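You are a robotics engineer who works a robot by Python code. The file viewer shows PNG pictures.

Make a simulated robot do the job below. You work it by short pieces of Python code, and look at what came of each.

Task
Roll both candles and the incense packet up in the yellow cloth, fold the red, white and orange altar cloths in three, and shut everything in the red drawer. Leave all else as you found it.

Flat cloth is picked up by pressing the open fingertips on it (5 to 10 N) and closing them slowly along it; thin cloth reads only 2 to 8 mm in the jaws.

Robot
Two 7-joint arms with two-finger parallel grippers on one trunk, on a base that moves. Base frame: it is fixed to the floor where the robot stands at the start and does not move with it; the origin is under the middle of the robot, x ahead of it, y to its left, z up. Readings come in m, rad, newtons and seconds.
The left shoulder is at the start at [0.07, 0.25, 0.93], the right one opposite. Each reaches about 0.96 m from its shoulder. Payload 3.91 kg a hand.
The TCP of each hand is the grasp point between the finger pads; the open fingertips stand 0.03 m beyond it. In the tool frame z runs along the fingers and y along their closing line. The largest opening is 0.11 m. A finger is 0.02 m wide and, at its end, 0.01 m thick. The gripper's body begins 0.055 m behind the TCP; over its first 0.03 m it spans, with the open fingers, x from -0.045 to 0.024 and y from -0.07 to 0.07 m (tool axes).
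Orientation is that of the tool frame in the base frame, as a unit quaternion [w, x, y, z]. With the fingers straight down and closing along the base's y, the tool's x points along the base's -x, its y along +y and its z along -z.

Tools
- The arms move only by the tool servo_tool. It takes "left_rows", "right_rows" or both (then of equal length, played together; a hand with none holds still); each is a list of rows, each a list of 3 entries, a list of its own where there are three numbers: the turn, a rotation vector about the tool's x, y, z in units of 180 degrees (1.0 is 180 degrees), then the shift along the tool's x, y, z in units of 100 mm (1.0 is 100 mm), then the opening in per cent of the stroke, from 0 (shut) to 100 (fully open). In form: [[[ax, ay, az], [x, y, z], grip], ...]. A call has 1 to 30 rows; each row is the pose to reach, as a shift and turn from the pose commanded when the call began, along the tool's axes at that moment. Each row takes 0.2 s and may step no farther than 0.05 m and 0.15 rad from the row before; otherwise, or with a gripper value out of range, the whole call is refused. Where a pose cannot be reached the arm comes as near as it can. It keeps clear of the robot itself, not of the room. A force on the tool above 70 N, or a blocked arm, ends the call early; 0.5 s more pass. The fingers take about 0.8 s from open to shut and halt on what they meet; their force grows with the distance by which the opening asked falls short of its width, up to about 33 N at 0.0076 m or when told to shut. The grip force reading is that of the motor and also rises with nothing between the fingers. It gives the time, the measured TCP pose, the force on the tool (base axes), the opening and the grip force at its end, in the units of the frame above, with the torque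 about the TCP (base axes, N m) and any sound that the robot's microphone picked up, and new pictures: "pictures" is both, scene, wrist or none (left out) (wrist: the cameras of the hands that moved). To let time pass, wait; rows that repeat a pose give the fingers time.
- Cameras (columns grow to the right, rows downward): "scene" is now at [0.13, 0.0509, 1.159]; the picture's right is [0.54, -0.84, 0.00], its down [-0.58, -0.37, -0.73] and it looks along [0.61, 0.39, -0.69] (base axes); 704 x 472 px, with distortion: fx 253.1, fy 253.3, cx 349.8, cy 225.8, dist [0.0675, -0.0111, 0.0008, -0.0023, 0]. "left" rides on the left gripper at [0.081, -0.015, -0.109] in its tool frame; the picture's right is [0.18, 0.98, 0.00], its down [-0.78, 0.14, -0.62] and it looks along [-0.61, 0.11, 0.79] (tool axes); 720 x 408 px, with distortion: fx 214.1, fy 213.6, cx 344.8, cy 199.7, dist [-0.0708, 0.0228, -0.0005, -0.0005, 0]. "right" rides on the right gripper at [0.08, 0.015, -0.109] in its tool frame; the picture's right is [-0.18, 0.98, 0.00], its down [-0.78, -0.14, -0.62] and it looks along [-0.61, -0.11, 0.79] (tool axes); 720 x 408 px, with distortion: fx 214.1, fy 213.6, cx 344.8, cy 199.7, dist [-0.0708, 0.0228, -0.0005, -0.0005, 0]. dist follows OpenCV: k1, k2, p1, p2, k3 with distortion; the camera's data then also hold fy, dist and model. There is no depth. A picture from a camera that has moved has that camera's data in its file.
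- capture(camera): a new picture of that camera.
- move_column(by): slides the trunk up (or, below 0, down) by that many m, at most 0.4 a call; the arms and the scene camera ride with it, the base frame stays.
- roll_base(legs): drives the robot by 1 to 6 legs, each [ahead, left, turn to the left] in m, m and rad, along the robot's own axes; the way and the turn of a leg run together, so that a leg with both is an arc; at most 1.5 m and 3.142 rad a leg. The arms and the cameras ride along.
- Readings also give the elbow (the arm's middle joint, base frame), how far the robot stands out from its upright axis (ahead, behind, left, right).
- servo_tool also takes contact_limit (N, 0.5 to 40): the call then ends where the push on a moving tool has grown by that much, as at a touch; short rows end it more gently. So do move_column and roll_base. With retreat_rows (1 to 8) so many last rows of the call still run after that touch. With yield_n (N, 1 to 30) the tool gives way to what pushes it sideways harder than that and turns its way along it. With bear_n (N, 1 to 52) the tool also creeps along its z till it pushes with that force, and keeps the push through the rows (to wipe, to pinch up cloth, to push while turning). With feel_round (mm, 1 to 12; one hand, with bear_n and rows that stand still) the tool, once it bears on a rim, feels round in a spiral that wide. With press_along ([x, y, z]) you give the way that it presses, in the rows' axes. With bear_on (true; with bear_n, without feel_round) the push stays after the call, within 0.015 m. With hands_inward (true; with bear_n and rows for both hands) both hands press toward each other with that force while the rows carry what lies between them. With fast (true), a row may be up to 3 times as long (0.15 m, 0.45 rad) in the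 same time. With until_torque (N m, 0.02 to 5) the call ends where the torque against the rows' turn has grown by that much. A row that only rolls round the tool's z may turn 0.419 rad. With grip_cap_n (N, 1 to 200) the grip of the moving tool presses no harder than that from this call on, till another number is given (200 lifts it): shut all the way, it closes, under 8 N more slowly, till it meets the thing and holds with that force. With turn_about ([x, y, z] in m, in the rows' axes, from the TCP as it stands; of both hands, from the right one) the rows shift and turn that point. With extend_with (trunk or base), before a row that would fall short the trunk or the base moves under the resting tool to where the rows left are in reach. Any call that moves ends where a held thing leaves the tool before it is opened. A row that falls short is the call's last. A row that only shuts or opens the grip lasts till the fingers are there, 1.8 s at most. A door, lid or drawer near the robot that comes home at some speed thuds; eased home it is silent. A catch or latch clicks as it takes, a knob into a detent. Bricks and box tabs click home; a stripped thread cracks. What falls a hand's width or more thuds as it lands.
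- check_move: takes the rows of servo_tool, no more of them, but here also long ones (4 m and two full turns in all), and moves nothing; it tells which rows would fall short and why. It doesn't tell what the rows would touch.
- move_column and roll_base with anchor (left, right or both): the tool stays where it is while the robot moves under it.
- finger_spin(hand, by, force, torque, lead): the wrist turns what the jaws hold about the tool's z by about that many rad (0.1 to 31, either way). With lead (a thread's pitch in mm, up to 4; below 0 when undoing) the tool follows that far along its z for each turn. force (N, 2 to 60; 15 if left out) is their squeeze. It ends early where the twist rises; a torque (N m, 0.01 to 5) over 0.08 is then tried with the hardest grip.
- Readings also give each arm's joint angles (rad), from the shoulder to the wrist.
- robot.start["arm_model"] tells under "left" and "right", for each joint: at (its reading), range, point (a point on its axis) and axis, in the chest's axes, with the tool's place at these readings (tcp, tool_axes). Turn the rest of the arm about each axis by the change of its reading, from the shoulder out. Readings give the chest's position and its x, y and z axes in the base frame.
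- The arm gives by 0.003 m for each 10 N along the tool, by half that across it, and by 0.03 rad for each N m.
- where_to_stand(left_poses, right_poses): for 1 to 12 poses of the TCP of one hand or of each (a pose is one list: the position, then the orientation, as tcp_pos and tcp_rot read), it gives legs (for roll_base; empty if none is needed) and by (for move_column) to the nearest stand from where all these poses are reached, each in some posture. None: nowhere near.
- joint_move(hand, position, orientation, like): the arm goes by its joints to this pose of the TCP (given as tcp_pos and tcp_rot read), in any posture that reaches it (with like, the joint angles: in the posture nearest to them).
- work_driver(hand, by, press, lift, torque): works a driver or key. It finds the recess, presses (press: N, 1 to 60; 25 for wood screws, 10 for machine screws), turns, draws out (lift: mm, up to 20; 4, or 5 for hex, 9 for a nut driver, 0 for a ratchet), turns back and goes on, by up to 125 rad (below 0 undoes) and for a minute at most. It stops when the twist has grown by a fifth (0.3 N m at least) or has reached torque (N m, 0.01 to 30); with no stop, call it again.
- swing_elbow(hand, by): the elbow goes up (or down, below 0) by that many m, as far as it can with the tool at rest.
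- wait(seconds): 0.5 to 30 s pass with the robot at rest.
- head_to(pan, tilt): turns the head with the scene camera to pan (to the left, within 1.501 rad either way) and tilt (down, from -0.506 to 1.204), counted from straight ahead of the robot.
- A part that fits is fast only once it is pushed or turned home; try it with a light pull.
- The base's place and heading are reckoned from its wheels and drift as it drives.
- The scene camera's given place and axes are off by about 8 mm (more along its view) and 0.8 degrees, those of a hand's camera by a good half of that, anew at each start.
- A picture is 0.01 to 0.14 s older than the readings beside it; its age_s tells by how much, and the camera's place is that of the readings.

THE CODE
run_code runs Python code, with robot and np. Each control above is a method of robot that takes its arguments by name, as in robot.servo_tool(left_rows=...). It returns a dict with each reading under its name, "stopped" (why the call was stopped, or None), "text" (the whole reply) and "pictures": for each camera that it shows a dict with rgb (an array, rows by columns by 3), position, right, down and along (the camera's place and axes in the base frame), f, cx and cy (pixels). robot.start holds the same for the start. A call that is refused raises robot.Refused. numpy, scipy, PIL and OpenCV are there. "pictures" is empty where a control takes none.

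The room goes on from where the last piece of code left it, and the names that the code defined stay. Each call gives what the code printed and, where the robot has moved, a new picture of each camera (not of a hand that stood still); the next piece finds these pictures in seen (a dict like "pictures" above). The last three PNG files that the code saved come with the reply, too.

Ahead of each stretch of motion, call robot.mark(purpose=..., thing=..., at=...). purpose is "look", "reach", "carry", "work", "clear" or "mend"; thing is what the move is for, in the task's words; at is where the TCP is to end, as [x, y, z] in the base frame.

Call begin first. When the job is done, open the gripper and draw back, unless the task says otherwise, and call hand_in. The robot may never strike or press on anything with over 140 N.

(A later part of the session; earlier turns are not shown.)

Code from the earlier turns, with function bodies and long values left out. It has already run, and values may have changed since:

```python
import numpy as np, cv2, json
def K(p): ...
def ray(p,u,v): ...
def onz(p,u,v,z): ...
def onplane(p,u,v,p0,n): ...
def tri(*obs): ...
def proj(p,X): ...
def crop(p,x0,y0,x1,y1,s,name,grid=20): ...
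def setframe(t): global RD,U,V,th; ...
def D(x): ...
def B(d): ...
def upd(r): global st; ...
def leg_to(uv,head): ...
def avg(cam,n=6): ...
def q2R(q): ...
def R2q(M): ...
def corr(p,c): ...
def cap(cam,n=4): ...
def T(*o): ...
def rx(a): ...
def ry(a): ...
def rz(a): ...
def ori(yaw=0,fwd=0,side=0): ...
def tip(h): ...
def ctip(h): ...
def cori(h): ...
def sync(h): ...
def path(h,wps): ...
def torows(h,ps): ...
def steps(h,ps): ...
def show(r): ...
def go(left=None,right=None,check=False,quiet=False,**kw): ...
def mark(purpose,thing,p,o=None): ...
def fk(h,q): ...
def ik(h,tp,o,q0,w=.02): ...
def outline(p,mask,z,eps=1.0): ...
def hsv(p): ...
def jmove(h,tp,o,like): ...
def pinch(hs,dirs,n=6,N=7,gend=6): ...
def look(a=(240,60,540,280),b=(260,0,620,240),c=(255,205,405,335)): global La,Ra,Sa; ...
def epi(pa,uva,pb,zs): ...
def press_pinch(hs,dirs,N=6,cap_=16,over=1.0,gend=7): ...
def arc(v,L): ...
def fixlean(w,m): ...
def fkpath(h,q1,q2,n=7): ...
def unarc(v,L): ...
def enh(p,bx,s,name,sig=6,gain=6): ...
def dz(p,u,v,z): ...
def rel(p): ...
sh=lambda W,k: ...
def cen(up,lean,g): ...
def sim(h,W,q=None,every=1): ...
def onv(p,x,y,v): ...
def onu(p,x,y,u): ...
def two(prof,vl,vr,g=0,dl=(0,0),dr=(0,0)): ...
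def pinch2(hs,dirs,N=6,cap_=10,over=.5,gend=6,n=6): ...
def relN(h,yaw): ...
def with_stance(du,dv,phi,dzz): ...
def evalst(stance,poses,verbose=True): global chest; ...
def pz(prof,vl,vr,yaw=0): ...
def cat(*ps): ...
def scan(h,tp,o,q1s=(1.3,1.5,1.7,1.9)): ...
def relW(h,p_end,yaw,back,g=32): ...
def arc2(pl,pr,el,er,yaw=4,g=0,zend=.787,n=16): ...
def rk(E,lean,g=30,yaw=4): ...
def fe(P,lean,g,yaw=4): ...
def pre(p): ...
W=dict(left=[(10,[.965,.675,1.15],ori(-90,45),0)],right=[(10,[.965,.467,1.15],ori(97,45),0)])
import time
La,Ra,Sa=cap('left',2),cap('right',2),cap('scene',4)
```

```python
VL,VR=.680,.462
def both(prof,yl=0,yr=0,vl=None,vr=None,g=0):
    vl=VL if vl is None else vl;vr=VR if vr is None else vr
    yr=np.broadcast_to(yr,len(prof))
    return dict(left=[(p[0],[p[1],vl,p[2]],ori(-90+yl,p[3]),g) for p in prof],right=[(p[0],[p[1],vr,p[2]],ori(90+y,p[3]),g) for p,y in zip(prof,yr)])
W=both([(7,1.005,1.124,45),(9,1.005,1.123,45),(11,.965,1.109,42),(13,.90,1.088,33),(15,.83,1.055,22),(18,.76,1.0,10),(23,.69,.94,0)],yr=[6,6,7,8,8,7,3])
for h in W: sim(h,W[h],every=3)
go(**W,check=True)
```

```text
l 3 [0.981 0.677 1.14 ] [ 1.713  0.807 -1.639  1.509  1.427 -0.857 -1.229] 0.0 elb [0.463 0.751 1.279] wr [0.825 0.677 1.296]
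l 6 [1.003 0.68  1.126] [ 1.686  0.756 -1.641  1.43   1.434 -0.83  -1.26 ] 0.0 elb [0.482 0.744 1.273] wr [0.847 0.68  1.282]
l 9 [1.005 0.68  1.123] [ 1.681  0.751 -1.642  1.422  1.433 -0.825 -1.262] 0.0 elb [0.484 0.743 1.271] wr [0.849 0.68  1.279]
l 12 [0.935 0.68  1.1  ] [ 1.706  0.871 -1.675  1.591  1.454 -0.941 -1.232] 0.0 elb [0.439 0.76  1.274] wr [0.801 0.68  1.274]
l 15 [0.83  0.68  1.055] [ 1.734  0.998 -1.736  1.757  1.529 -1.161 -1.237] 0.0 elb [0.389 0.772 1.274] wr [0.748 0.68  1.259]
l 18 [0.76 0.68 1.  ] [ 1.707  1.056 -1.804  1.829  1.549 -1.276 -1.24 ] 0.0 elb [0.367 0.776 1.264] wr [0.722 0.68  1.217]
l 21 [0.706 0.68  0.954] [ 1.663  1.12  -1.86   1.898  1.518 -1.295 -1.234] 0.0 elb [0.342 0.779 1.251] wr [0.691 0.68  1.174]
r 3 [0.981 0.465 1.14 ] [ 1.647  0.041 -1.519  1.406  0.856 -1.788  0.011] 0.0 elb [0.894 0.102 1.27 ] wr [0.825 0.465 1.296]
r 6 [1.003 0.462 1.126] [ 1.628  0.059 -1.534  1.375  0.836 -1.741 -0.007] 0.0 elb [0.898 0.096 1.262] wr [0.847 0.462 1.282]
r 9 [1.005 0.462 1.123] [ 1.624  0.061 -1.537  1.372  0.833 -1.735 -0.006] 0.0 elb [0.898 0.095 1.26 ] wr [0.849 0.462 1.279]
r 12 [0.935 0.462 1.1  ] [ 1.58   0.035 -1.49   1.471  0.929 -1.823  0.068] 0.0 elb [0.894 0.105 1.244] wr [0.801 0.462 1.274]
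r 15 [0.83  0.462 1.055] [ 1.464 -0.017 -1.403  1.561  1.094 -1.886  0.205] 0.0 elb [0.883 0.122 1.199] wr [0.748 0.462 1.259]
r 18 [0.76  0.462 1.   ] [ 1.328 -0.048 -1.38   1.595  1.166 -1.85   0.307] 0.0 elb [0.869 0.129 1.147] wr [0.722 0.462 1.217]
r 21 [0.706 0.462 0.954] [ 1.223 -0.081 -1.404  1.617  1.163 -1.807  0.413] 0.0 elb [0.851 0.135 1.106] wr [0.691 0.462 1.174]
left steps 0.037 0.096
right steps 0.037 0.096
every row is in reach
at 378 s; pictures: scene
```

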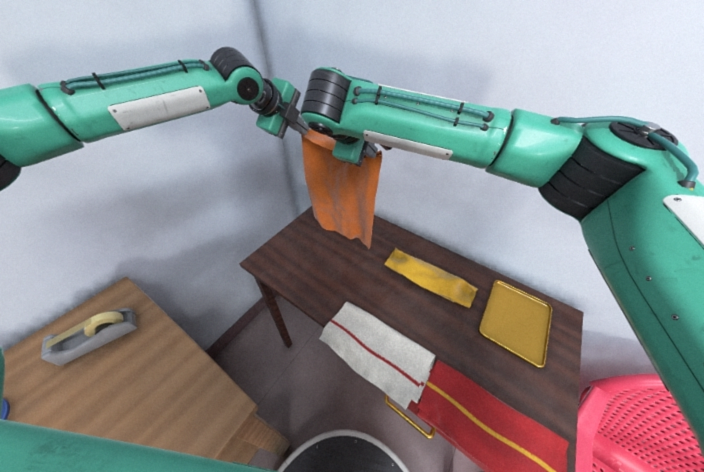

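```python
mark('work','orange cloth',[.69,VL,.94],ori(-90,0))
r=go(**W)
look(a=(280,0,640,260),b=(100,20,460,260),c=(240,170,420,320))
```

```text
t 382.6 stopped: None
left tip [0.69  0.679 0.94 ] w 0.0019 gf 14.6 F [ 0.2 -0.1  0.4] q [1.646, 1.121, -1.871, 1.904, 1.524, -1.335, -1.227] elb [0.34 0.78 1.25]
right tip [0.69  0.463 0.939] w 0.0022 gf 13.4 F [0.6 0.1 0.3] q [1.326, -0.061, -1.538, 1.627, 1.321, -1.627, 0.501] elb [0.86 0.13 1.14]
  > left joints allow a turn about the tool's z of: [1.745, -4.189]
  > right joints allow a turn about the tool's z of: [2.618, -3.491]
at 383 s; pictures: scene, right, left, a.png, b.png, c.png
```

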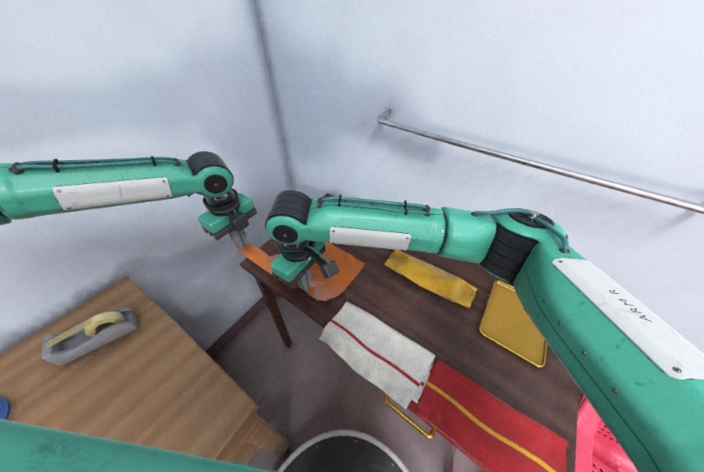

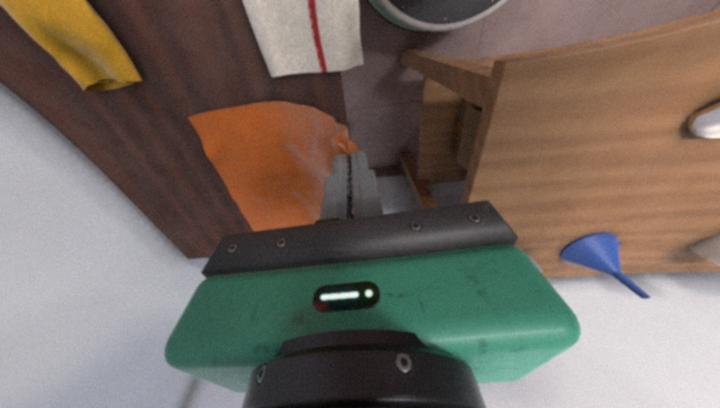

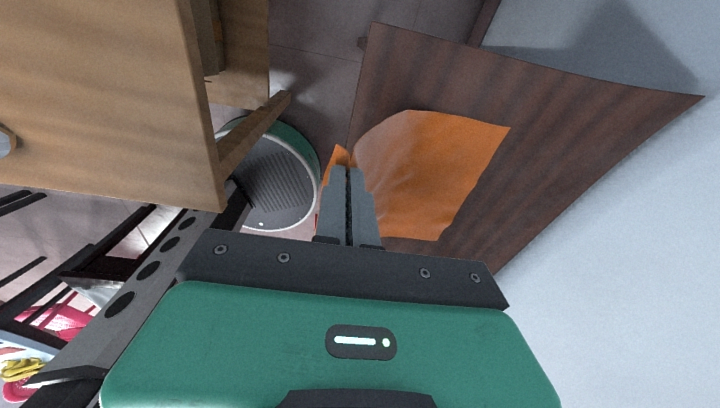

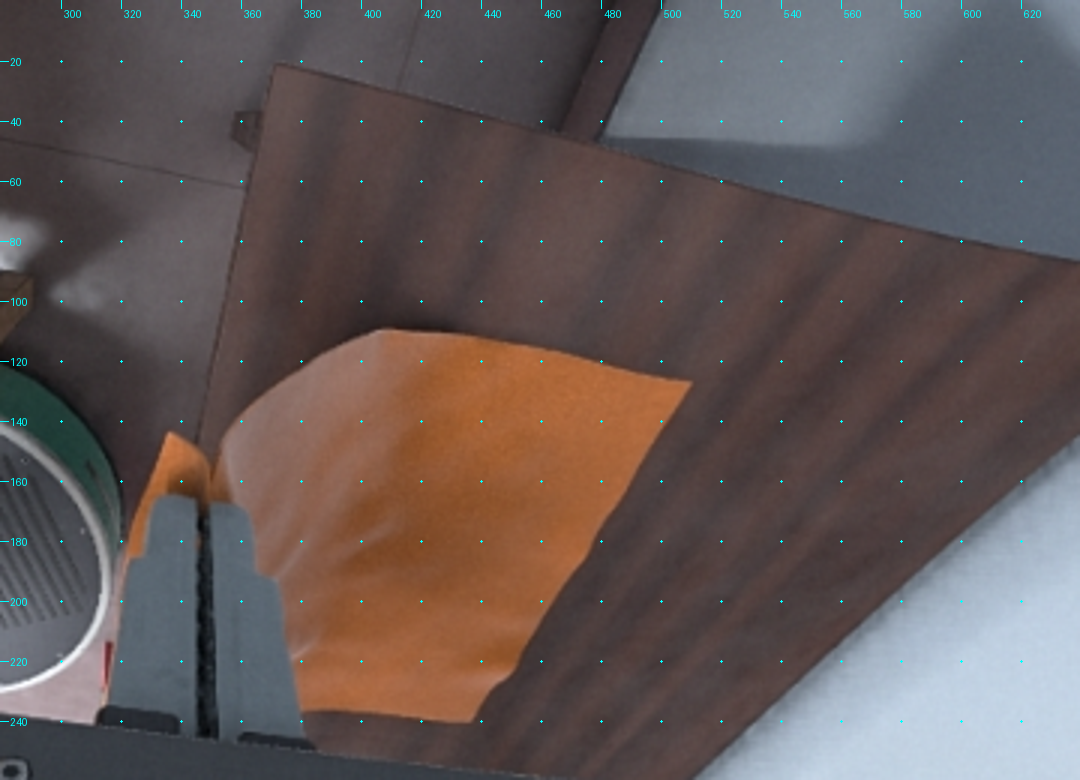

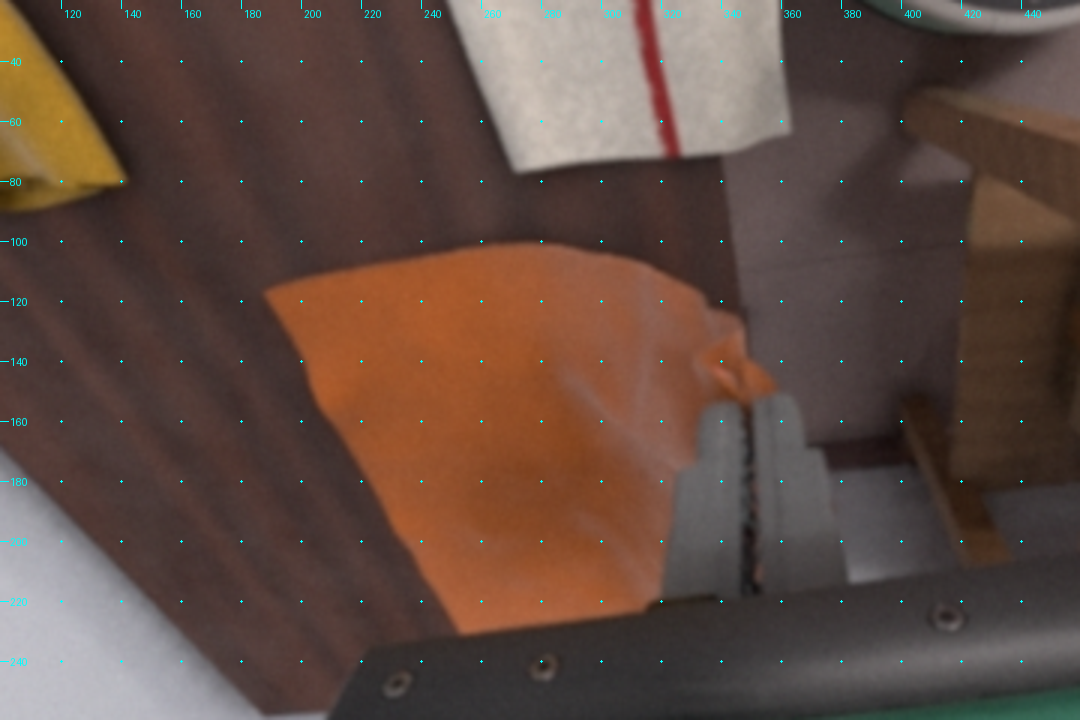

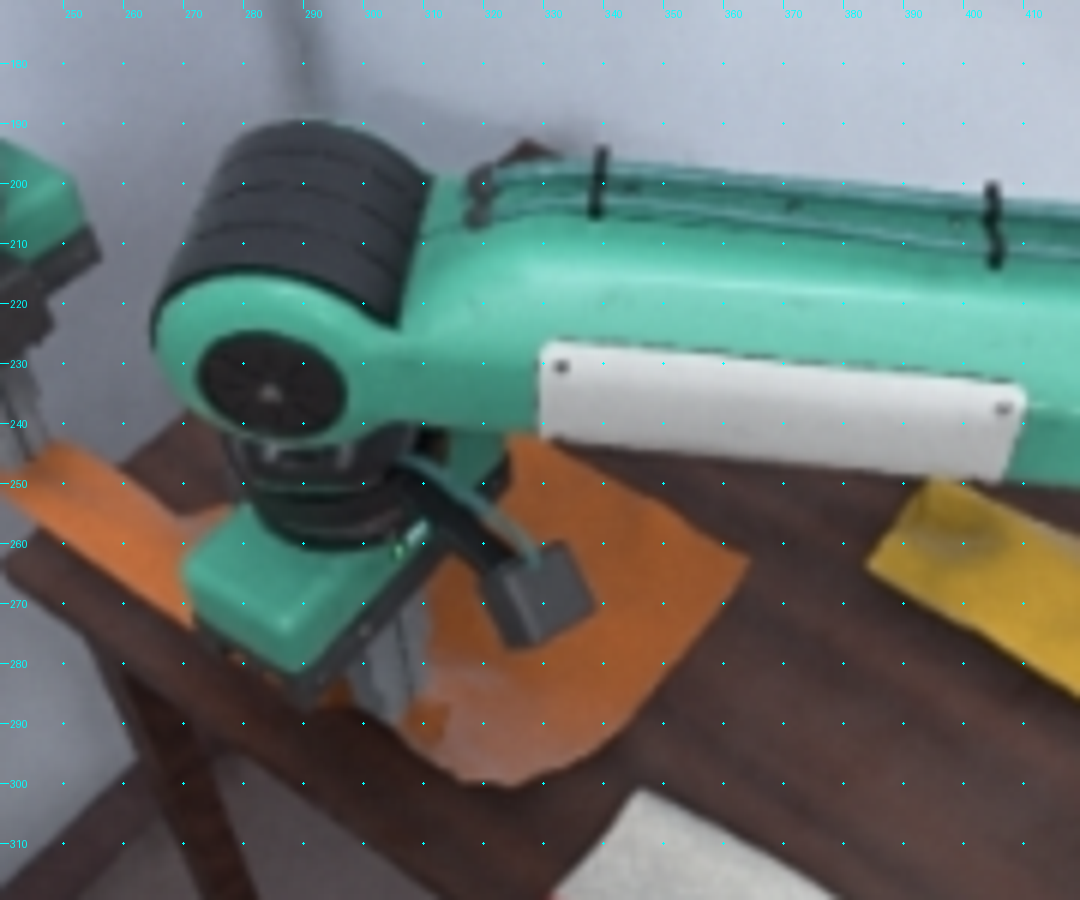

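```python
for n,p,z,pts in(('L',La,.762,[(510,127),(476,183),(451,222),(437,240),(450,113),(410,109)]),('R',Ra,.762,[(188,117),(206,153),(232,196),(253,230),(250,102)]),('S',Sa,.762,[(364.5,263),(350,253.5),(345,288)])):
    print(n,[dz(p,*x,z).tolist() for x in pts])
```

```text
L [[0.9432, 0.7045, 0.762], [0.9462, 0.6008, 0.762], [0.9473, 0.5027, 0.762], [0.9429, 0.4457, 0.762], [0.8416, 0.7048, 0.762], [0.7822, 0.6984, 0.762]]
R [[0.9345, 0.4479, 0.762], [0.9386, 0.5089, 0.762], [0.9365, 0.6029, 0.762], [0.9343, 0.7006, 0.762], [0.8297, 0.4428, 0.762]]
S [[0.9372, 0.4467, 0.762], [0.9418, 0.5093, 0.762], [0.8232, 0.4454, 0.762]]
at 383 s; pictures: none, as the robot has not moved
```

```python
VL,VR=.683,.465
W=both([(4,.670,.915,-8),(8,.682,.875,-18),(12,.715,.83,-27),(17,.755,.784,-34)],yr=[2,1,0,0])
for h in W: sim(h,W[h],every=4)
go(**W,check=True)
```

```text
l 4 [0.67  0.683 0.915] [ 1.615  1.075 -1.911  1.84   1.554 -1.407 -1.254] 0.0 elb [0.359 0.778 1.242] wr [0.701 0.683 1.133]
l 8 [0.682 0.683 0.875] [ 1.548  0.924 -1.948  1.662  1.612 -1.48  -1.287] 0.0 elb [0.418 0.767 1.227] wr [0.75  0.683 1.084]
l 12 [0.715 0.683 0.83 ] [ 1.458  0.724 -1.968  1.383  1.677 -1.552 -1.366] 0.0 elb [0.491 0.739 1.197] wr [0.815 0.683 1.026]
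l 16 [0.752 0.683 0.787] [ 1.363  0.532 -1.975  1.067  1.715 -1.605 -1.481] 0.0 elb [0.551 0.696 1.159] wr [0.871 0.683 0.973]
r 4 [0.67  0.465 0.915] [ 1.248 -0.06  -1.52   1.572  1.371 -1.573  0.456] 0.0 elb [0.857 0.13  1.114] wr [0.701 0.465 1.133]
r 8 [0.682 0.465 0.875] [ 1.153 -0.018 -1.491  1.464  1.443 -1.505  0.309] 0.0 elb [0.853 0.109 1.079] wr [0.75  0.465 1.084]
r 12 [0.715 0.465 0.83 ] [ 1.074  0.001 -1.453  1.275  1.532 -1.476  0.095] 0.0 elb [0.845 0.097 1.051] wr [0.815 0.465 1.026]
r 16 [0.752 0.465 0.787] [ 1.028 -0.025 -1.426  1.041  1.594 -1.482 -0.129] 0.0 elb [0.832 0.102 1.036] wr [0.871 0.465 0.972]
left steps 0.017 0.044
right steps 0.017 0.044
every row is in reach
at 383 s; pictures: scene
```

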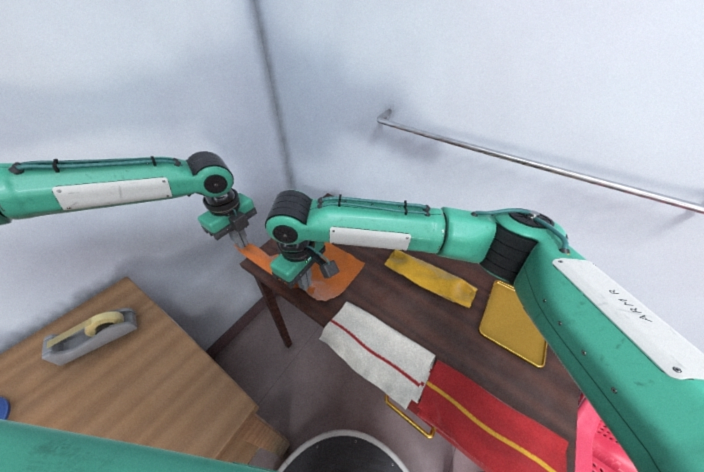

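```python
mark('work','orange cloth',[.755,VL,.784],ori(-90,-34))
r=go(**W)
look(a=(240,70,480,250),b=(220,60,460,240),c=(250,220,400,320))
```

```text
t 386.4 stopped: None
left tip [0.755 0.682 0.784] w 0.0019 gf 13.9 F [-0.3  0.7 -0.3] q [1.349, 0.518, -1.96, 1.042, 1.71, -1.628, -1.485] elb [0.55 0.69 1.15]
right tip [0.755 0.465 0.784] w 0.0022 gf 14.2 F [0.2 0.2 0.3] q [1.018, -0.023, -1.414, 1.033, 1.599, -1.482, -0.147] elb [0.83 0.1  1.03]
  > left joints allow a turn about the tool's z of: [1.396, -4.538]
  > right joints allow a turn about the tool's z of: [3.142, -2.793]
at 386 s; pictures: scene, right, left, a.png, b.png, c.png
```

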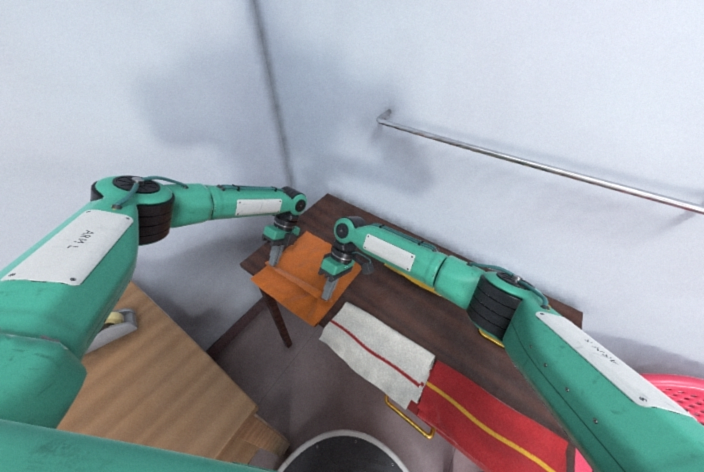

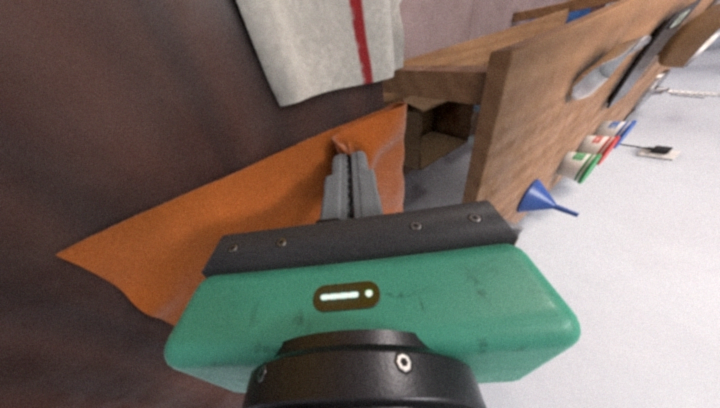

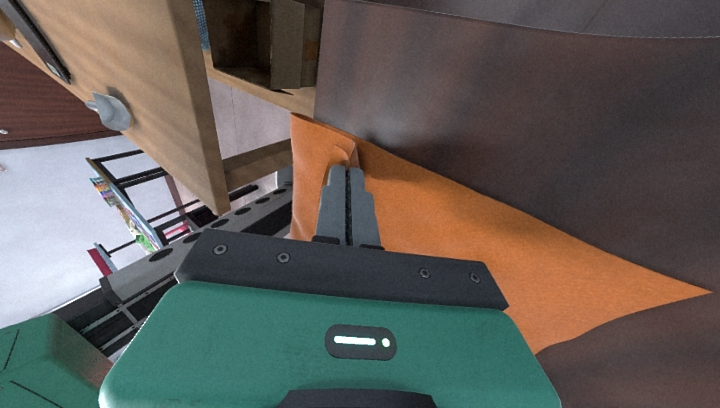

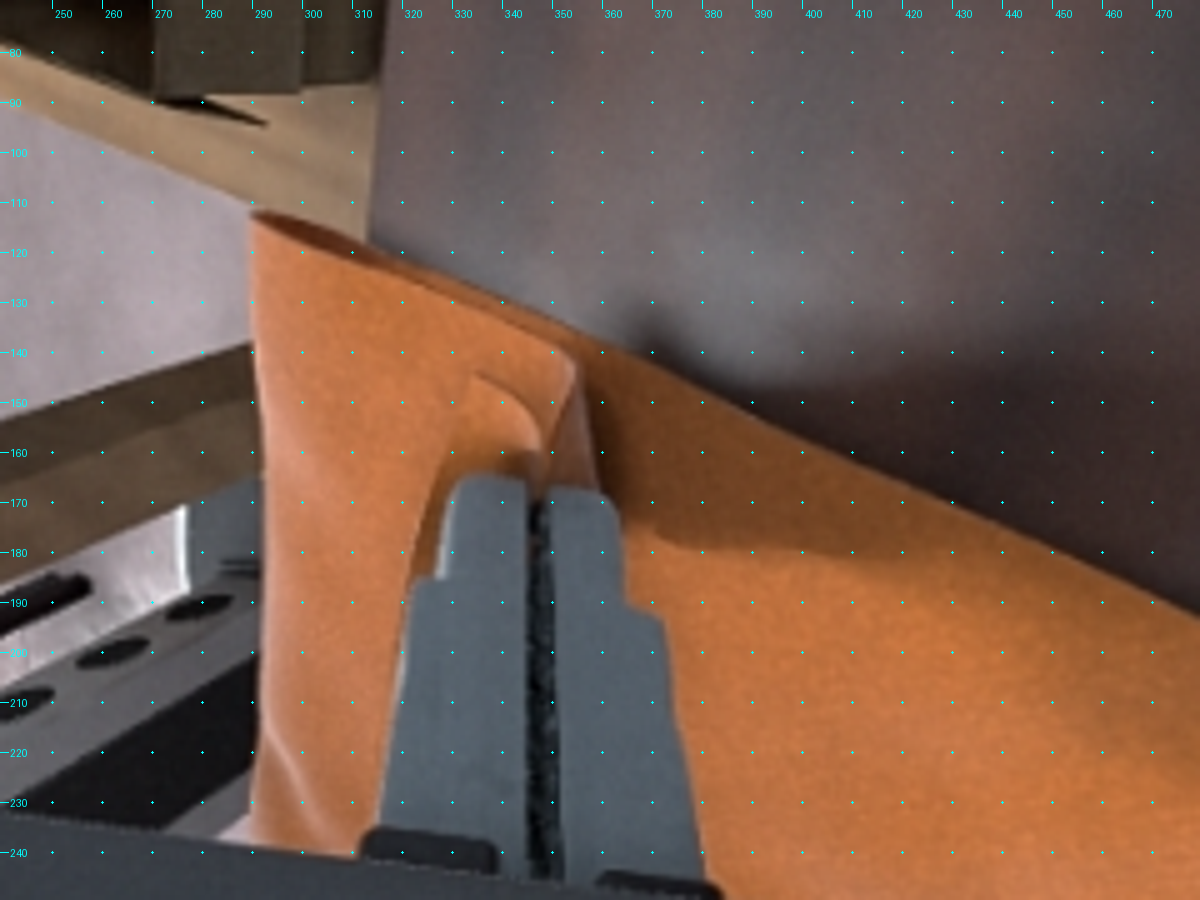

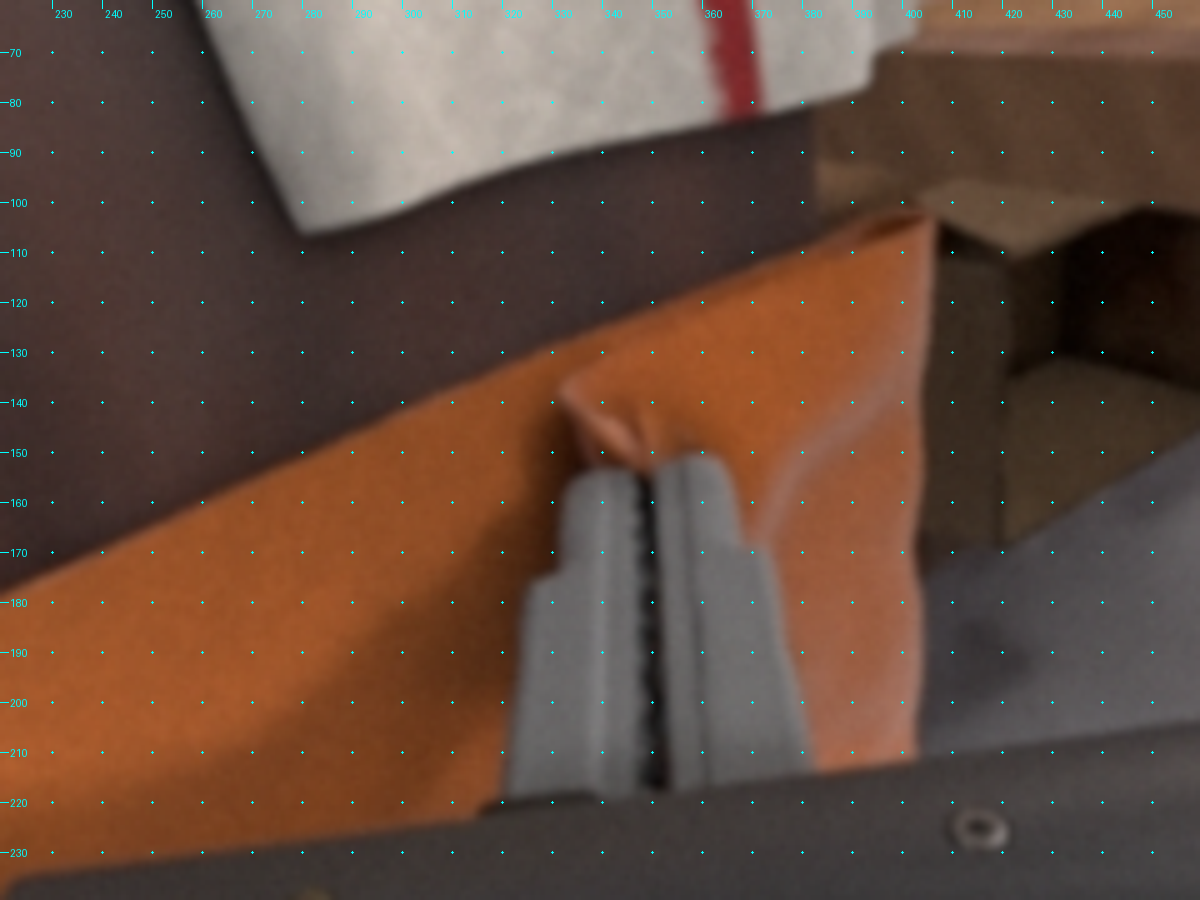

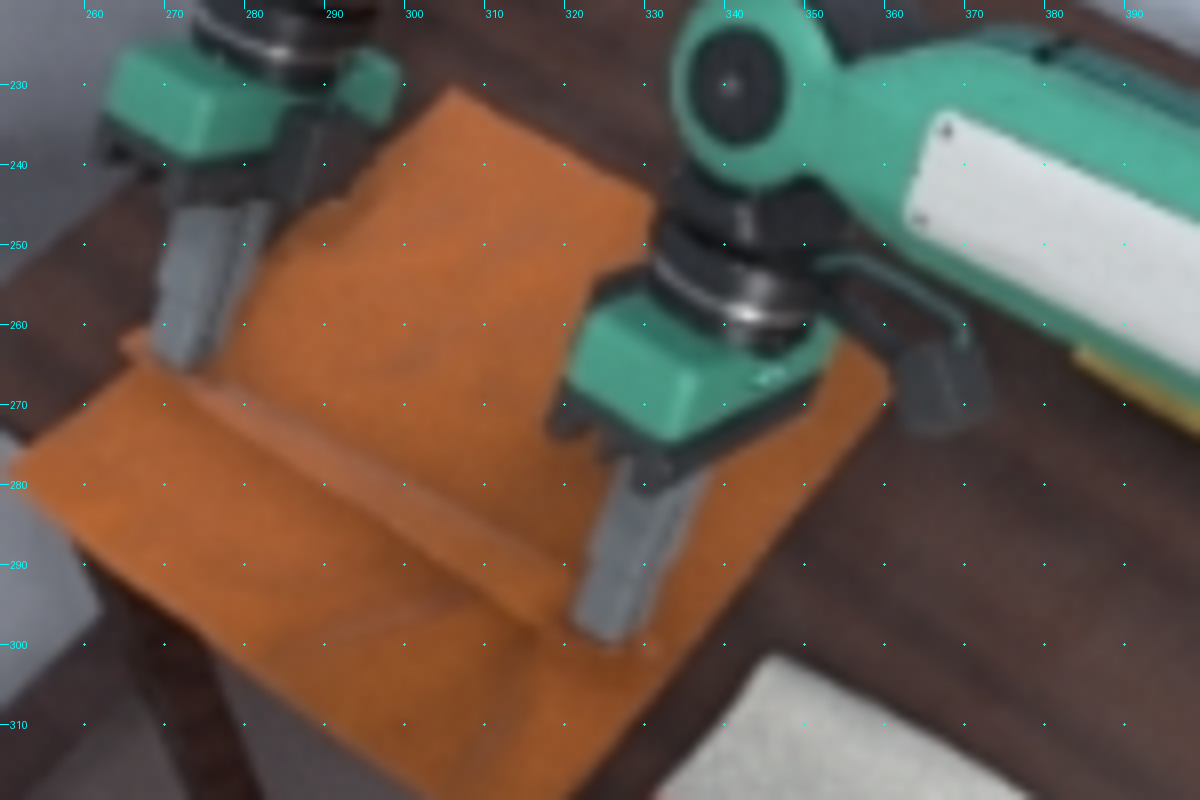

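```python
print('apex',T((Sa,250.5,278),(La,289.5,112)),dz(La,290,112,.762),dz(Ra,406,102,.762),dz(Sa,315,327,.762))
print('far',dz(La,711,292,.762),dz(Ra,56,255,.762),dz(Sa,306,230,.762))
print('edge',dz(La,313.5,110,.76),dz(Ra,382,95,.76))
```

```text
apex (array([0.682, 0.706, 0.768]), [0.0007, 0.0007]) [0.677 0.703 0.762] [0.668 0.45  0.762] [0.68  0.443 0.762]
far [0.942 0.703 0.762] [0.932 0.45  0.762] [0.938 0.708 0.762]
edge [0.703 0.712 0.76 ] [0.695 0.437 0.76 ]
at 386 s; pictures: none, as the robot has not moved
```

```python
def ne(N,lean,g,yaw=0):
    "tip centre when the near finger's pad edge is at N"
    return np.array(N)+ori(-90+yaw,lean)[:,1]*g/2000
def nw(prof,vl,vr,dzl=0.,dzr=0.):
    return dict(left=[(k,ne([u,vl,z+dzl],l,g),ori(-90,l),g) for k,u,z,l,g in prof],right=[(k,ne([u,vr,z+dzr],l,g),ori(90,l),g) for k,u,z,l,g in prof])
mark('work','orange cloth',ne([.728,VL,.787],-2,70),ori(-90,-2))
W=nw([(3,.749,.790,-25,25),(6,.738,.790,-11,55),(8,.728,.787,-2,70)],VL-.003,VR+.003)
r=go(**W,grip_cap_n=200)
look(a=(240,70,480,250),b=(220,60,460,240),c=(250,220,400,320))
```

```text
t 388.5 stopped: None
left tip [0.763 0.679 0.785] w 0.0699 gf 0.1 F [0.2 0.2 0.5] q [1.381, 0.826, -1.906, 1.51, 1.47, -1.124, -1.286] elb [0.45 0.75 1.18]
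right tip [0.763 0.469 0.784] w 0.0699 gf 0.1 F [0.2 0.  0.1] q [1.145, -0.024, -1.653, 1.325, 1.196, -1.393, 0.276] elb [0.85 0.11 1.07]
  > left joints allow a turn about the tool's z of: [1.571, -4.189]
  > right joints allow a turn about the tool's z of: [3.142, -3.316]
at 388 s; pictures: scene, right, left, a.png, b.png, c.png
```

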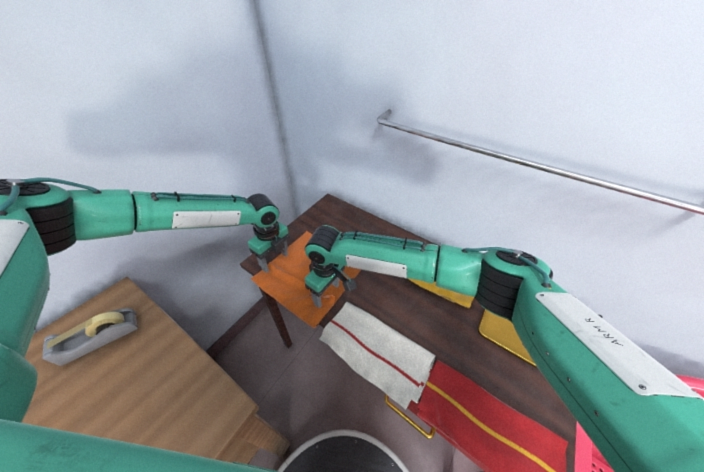

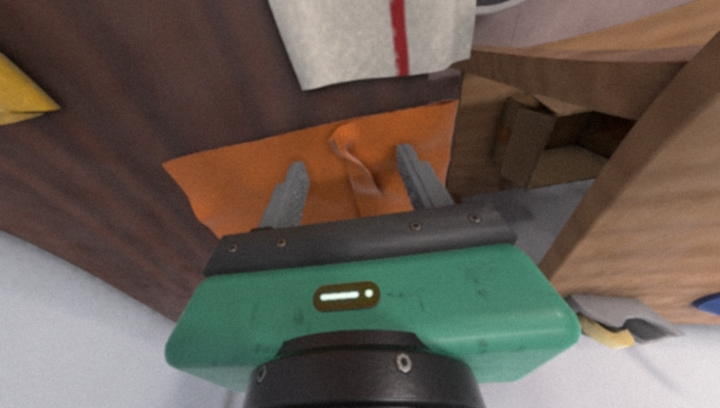

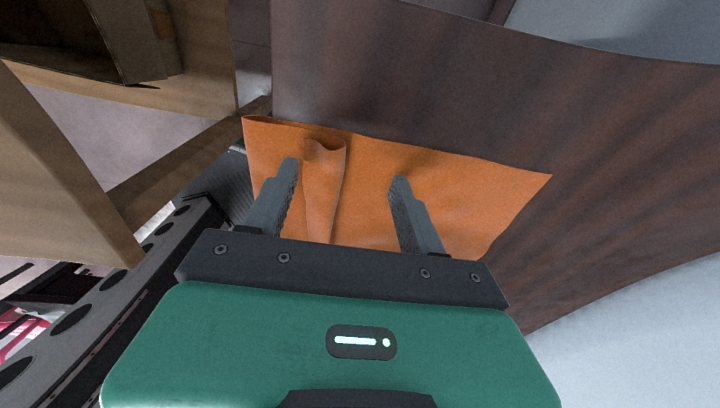

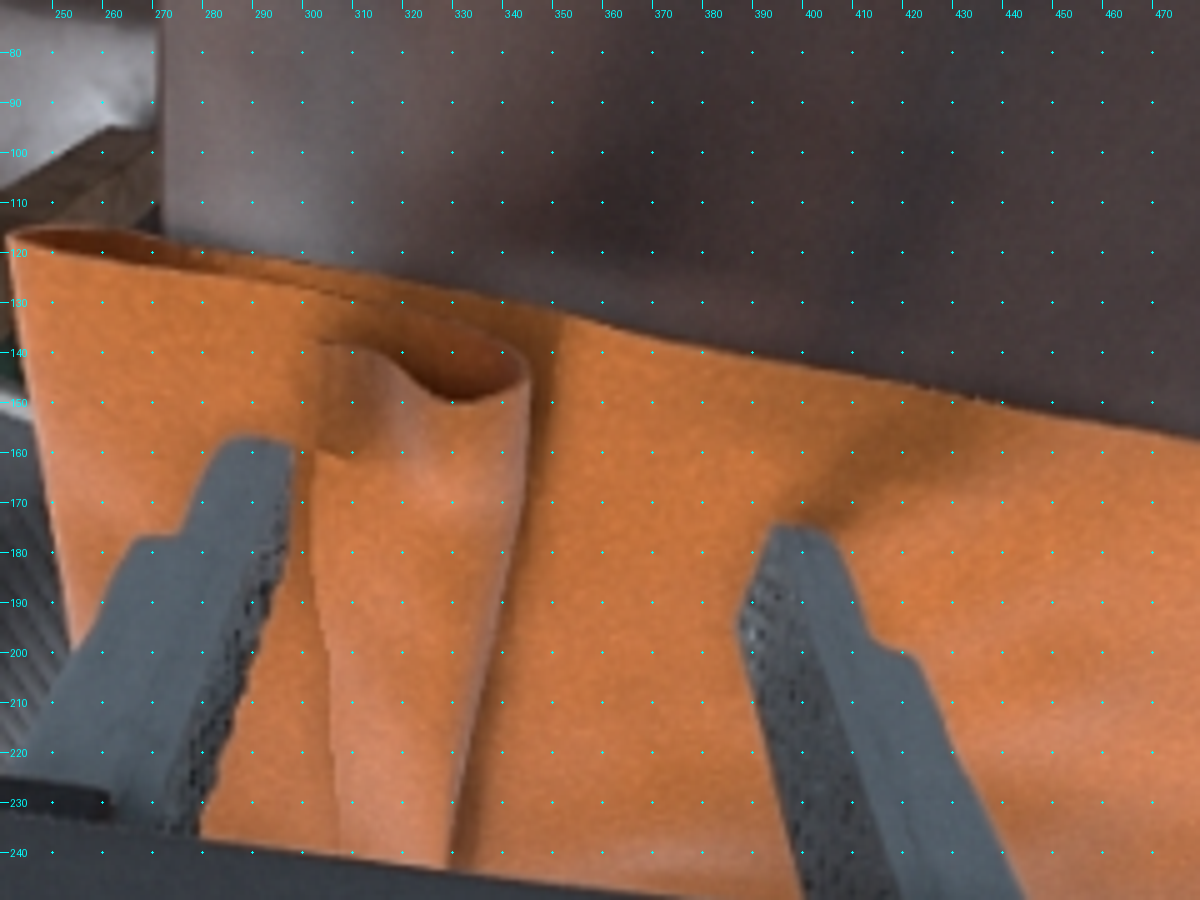

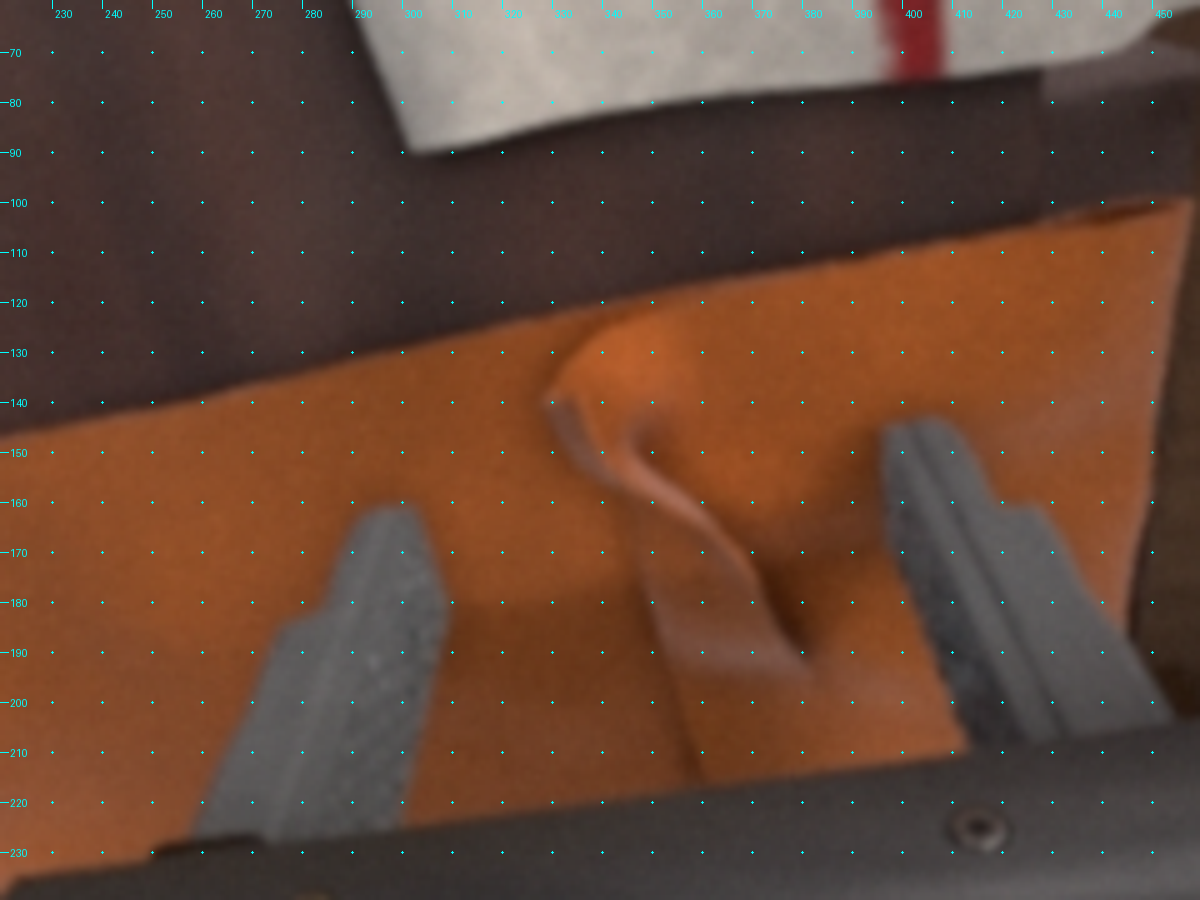

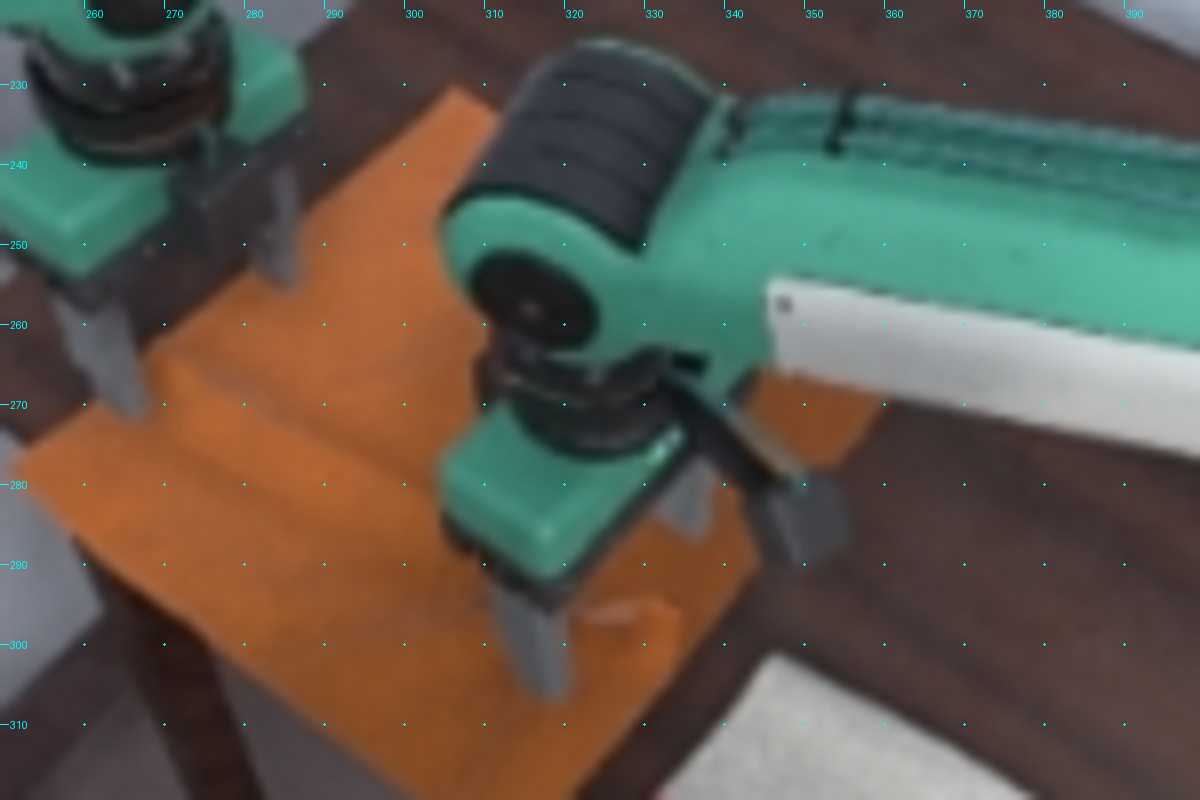

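```python
print([dz(La,*x,.768).tolist() for x in[(303,140),(302,170),(307,230),(345,145),(332,225)]],[dz(Ra,*x,.77).tolist() for x in[(381,195),(370,175),(358,205),(330,140)]])
W=nw([(3,.720,.776,0,70),(6,.719,.7668,0,70),(8,.719,.7668,0,70)],.658,.492,dzr=-.002)
r=go(**W);print(r.get('left_mean force'),r.get('right_mean force'))
look(a=(240,70,480,250),b=(220,60,460,240),c=None)
```

```text
[[0.7294, 0.6935, 0.768], [0.7302, 0.6669, 0.768], [0.7393, 0.5961, 0.768], [0.7617, 0.6955, 0.768], [0.7638, 0.6089, 0.768]] [[0.7399, 0.5206, 0.77], [0.7476, 0.4958, 0.77], [0.7636, 0.5282, 0.77], [0.775, 0.4564, 0.77]]
t 390.1 stopped: None
left tip [0.754 0.658 0.767] w 0.0699 gf 0.1 F [0.2 0.3 0.1] q [1.36, 0.831, -1.936, 1.574, 1.403, -1.054, -1.199] elb [0.45 0.75 1.18]
right tip [0.753 0.493 0.764] w 0.0699 gf 0.0 F [ 0.1 -0.3  0.2] q [1.117, -0.106, -1.674, 1.216, 1.157, -1.372, 0.267] elb [0.83 0.13 1.07]
  > left joints allow a turn about the tool's z of: [1.745, -4.189]
  > right joints allow a turn about the tool's z of: [2.967, -3.316]
[0.06, 0.29, 0.21] [0.15, -0.26, 0.16]
at 390 s; pictures: scene, right, left, a.png, b.png
```

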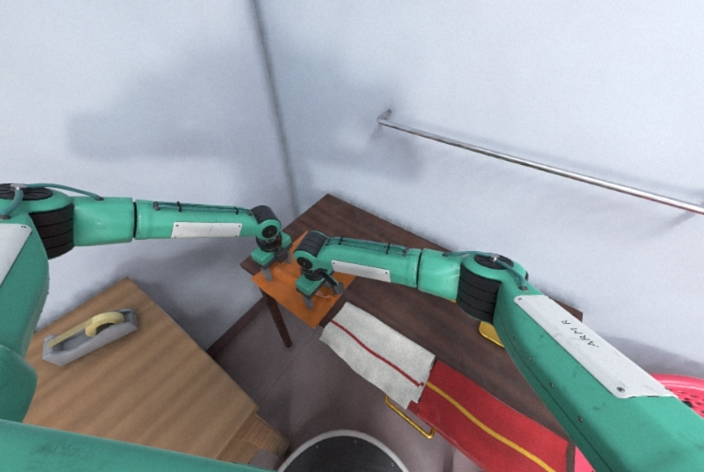

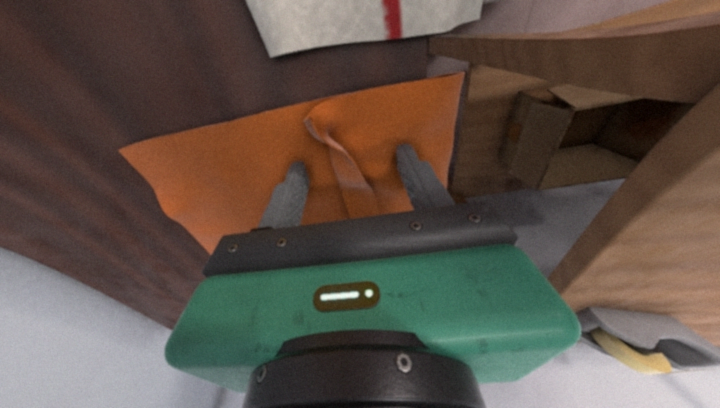

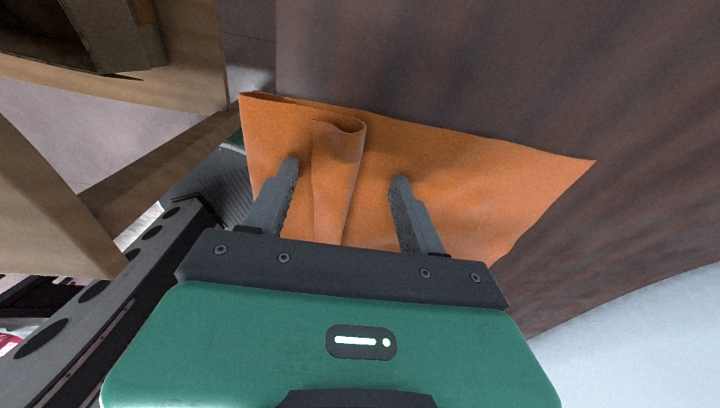

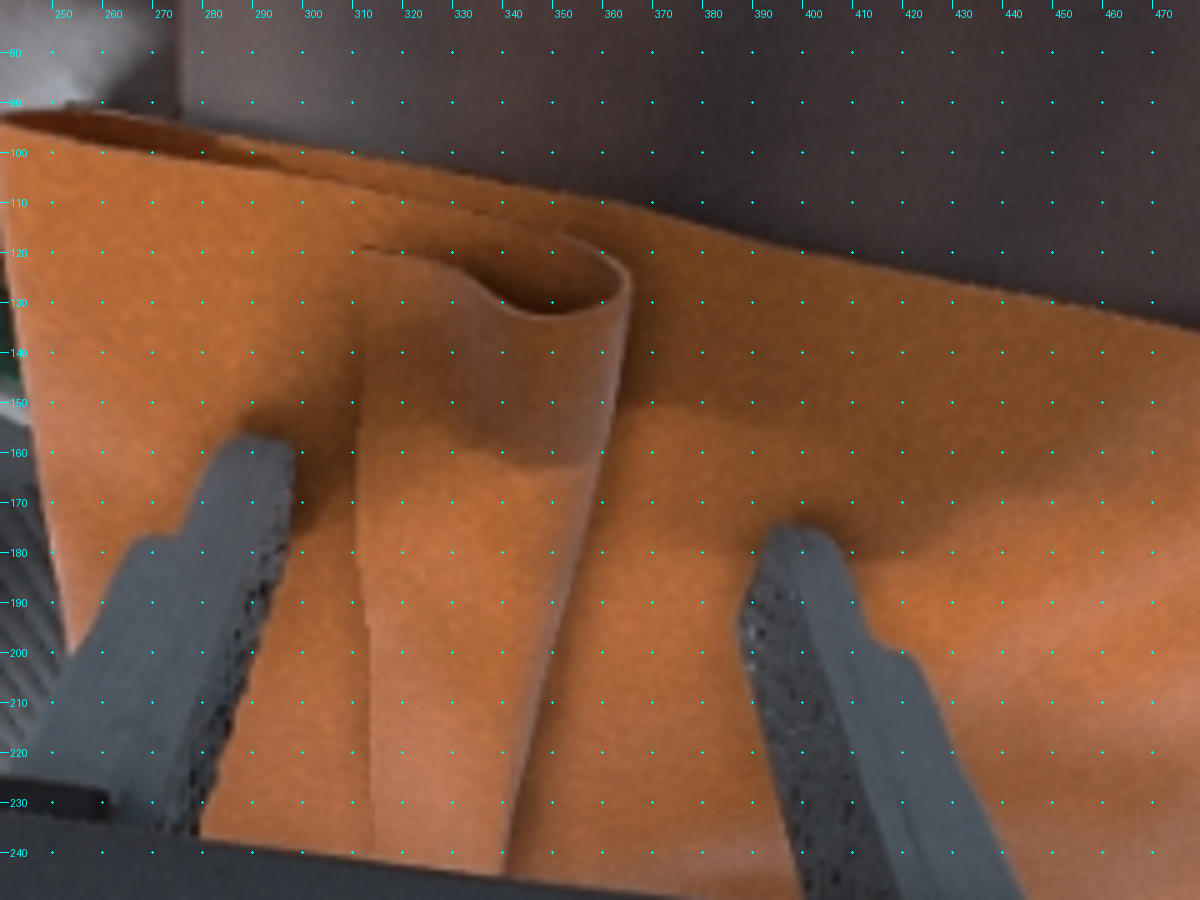

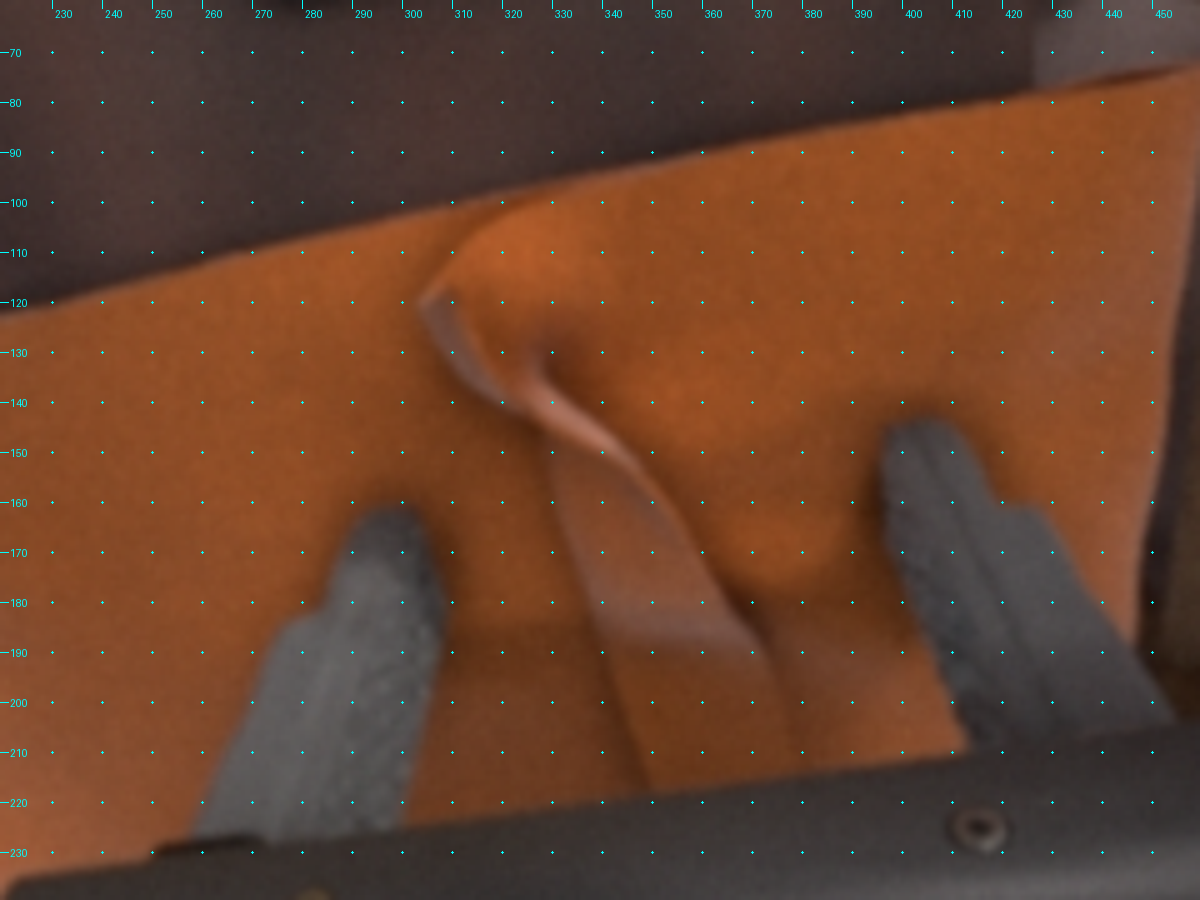

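```python
mark('work','orange cloth',ne([.825,.66,.785],0,70),ori(-90,0))
W=nw([(1,.722,.7663,0,70),(8,.765,.7663,0,70),(15,.808,.7663,0,70),(18,.828,.785,0,60)],.658,.492,dzr=-.0018)
r=go(**W)
look(a=(160,60,460,250),b=(240,40,540,240),c=(245,220,375,335))
```

```text
t 394.3 stopped: None
left tip [0.858 0.657 0.785] w 0.0599 gf 0.2 F [0.2 0.4 0.1] q [1.365, 0.611, -1.861, 1.257, 1.529, -1.127, -1.335] elb [0.52 0.71 1.17]
right tip [0.858 0.492 0.783] w 0.0599 gf 0.1 F [-0.2 -0.4 -0.4] q [1.18, -0.07, -1.616, 1.037, 1.234, -1.358, 0.03] elb [0.84 0.13 1.09]
  > left joints allow a turn about the tool's z of: [1.571, -4.363]
  > right joints allow a turn about the tool's z of: [3.316, -2.967]
at 394 s; pictures: scene, right, left, a.png, b.png, c.png
```

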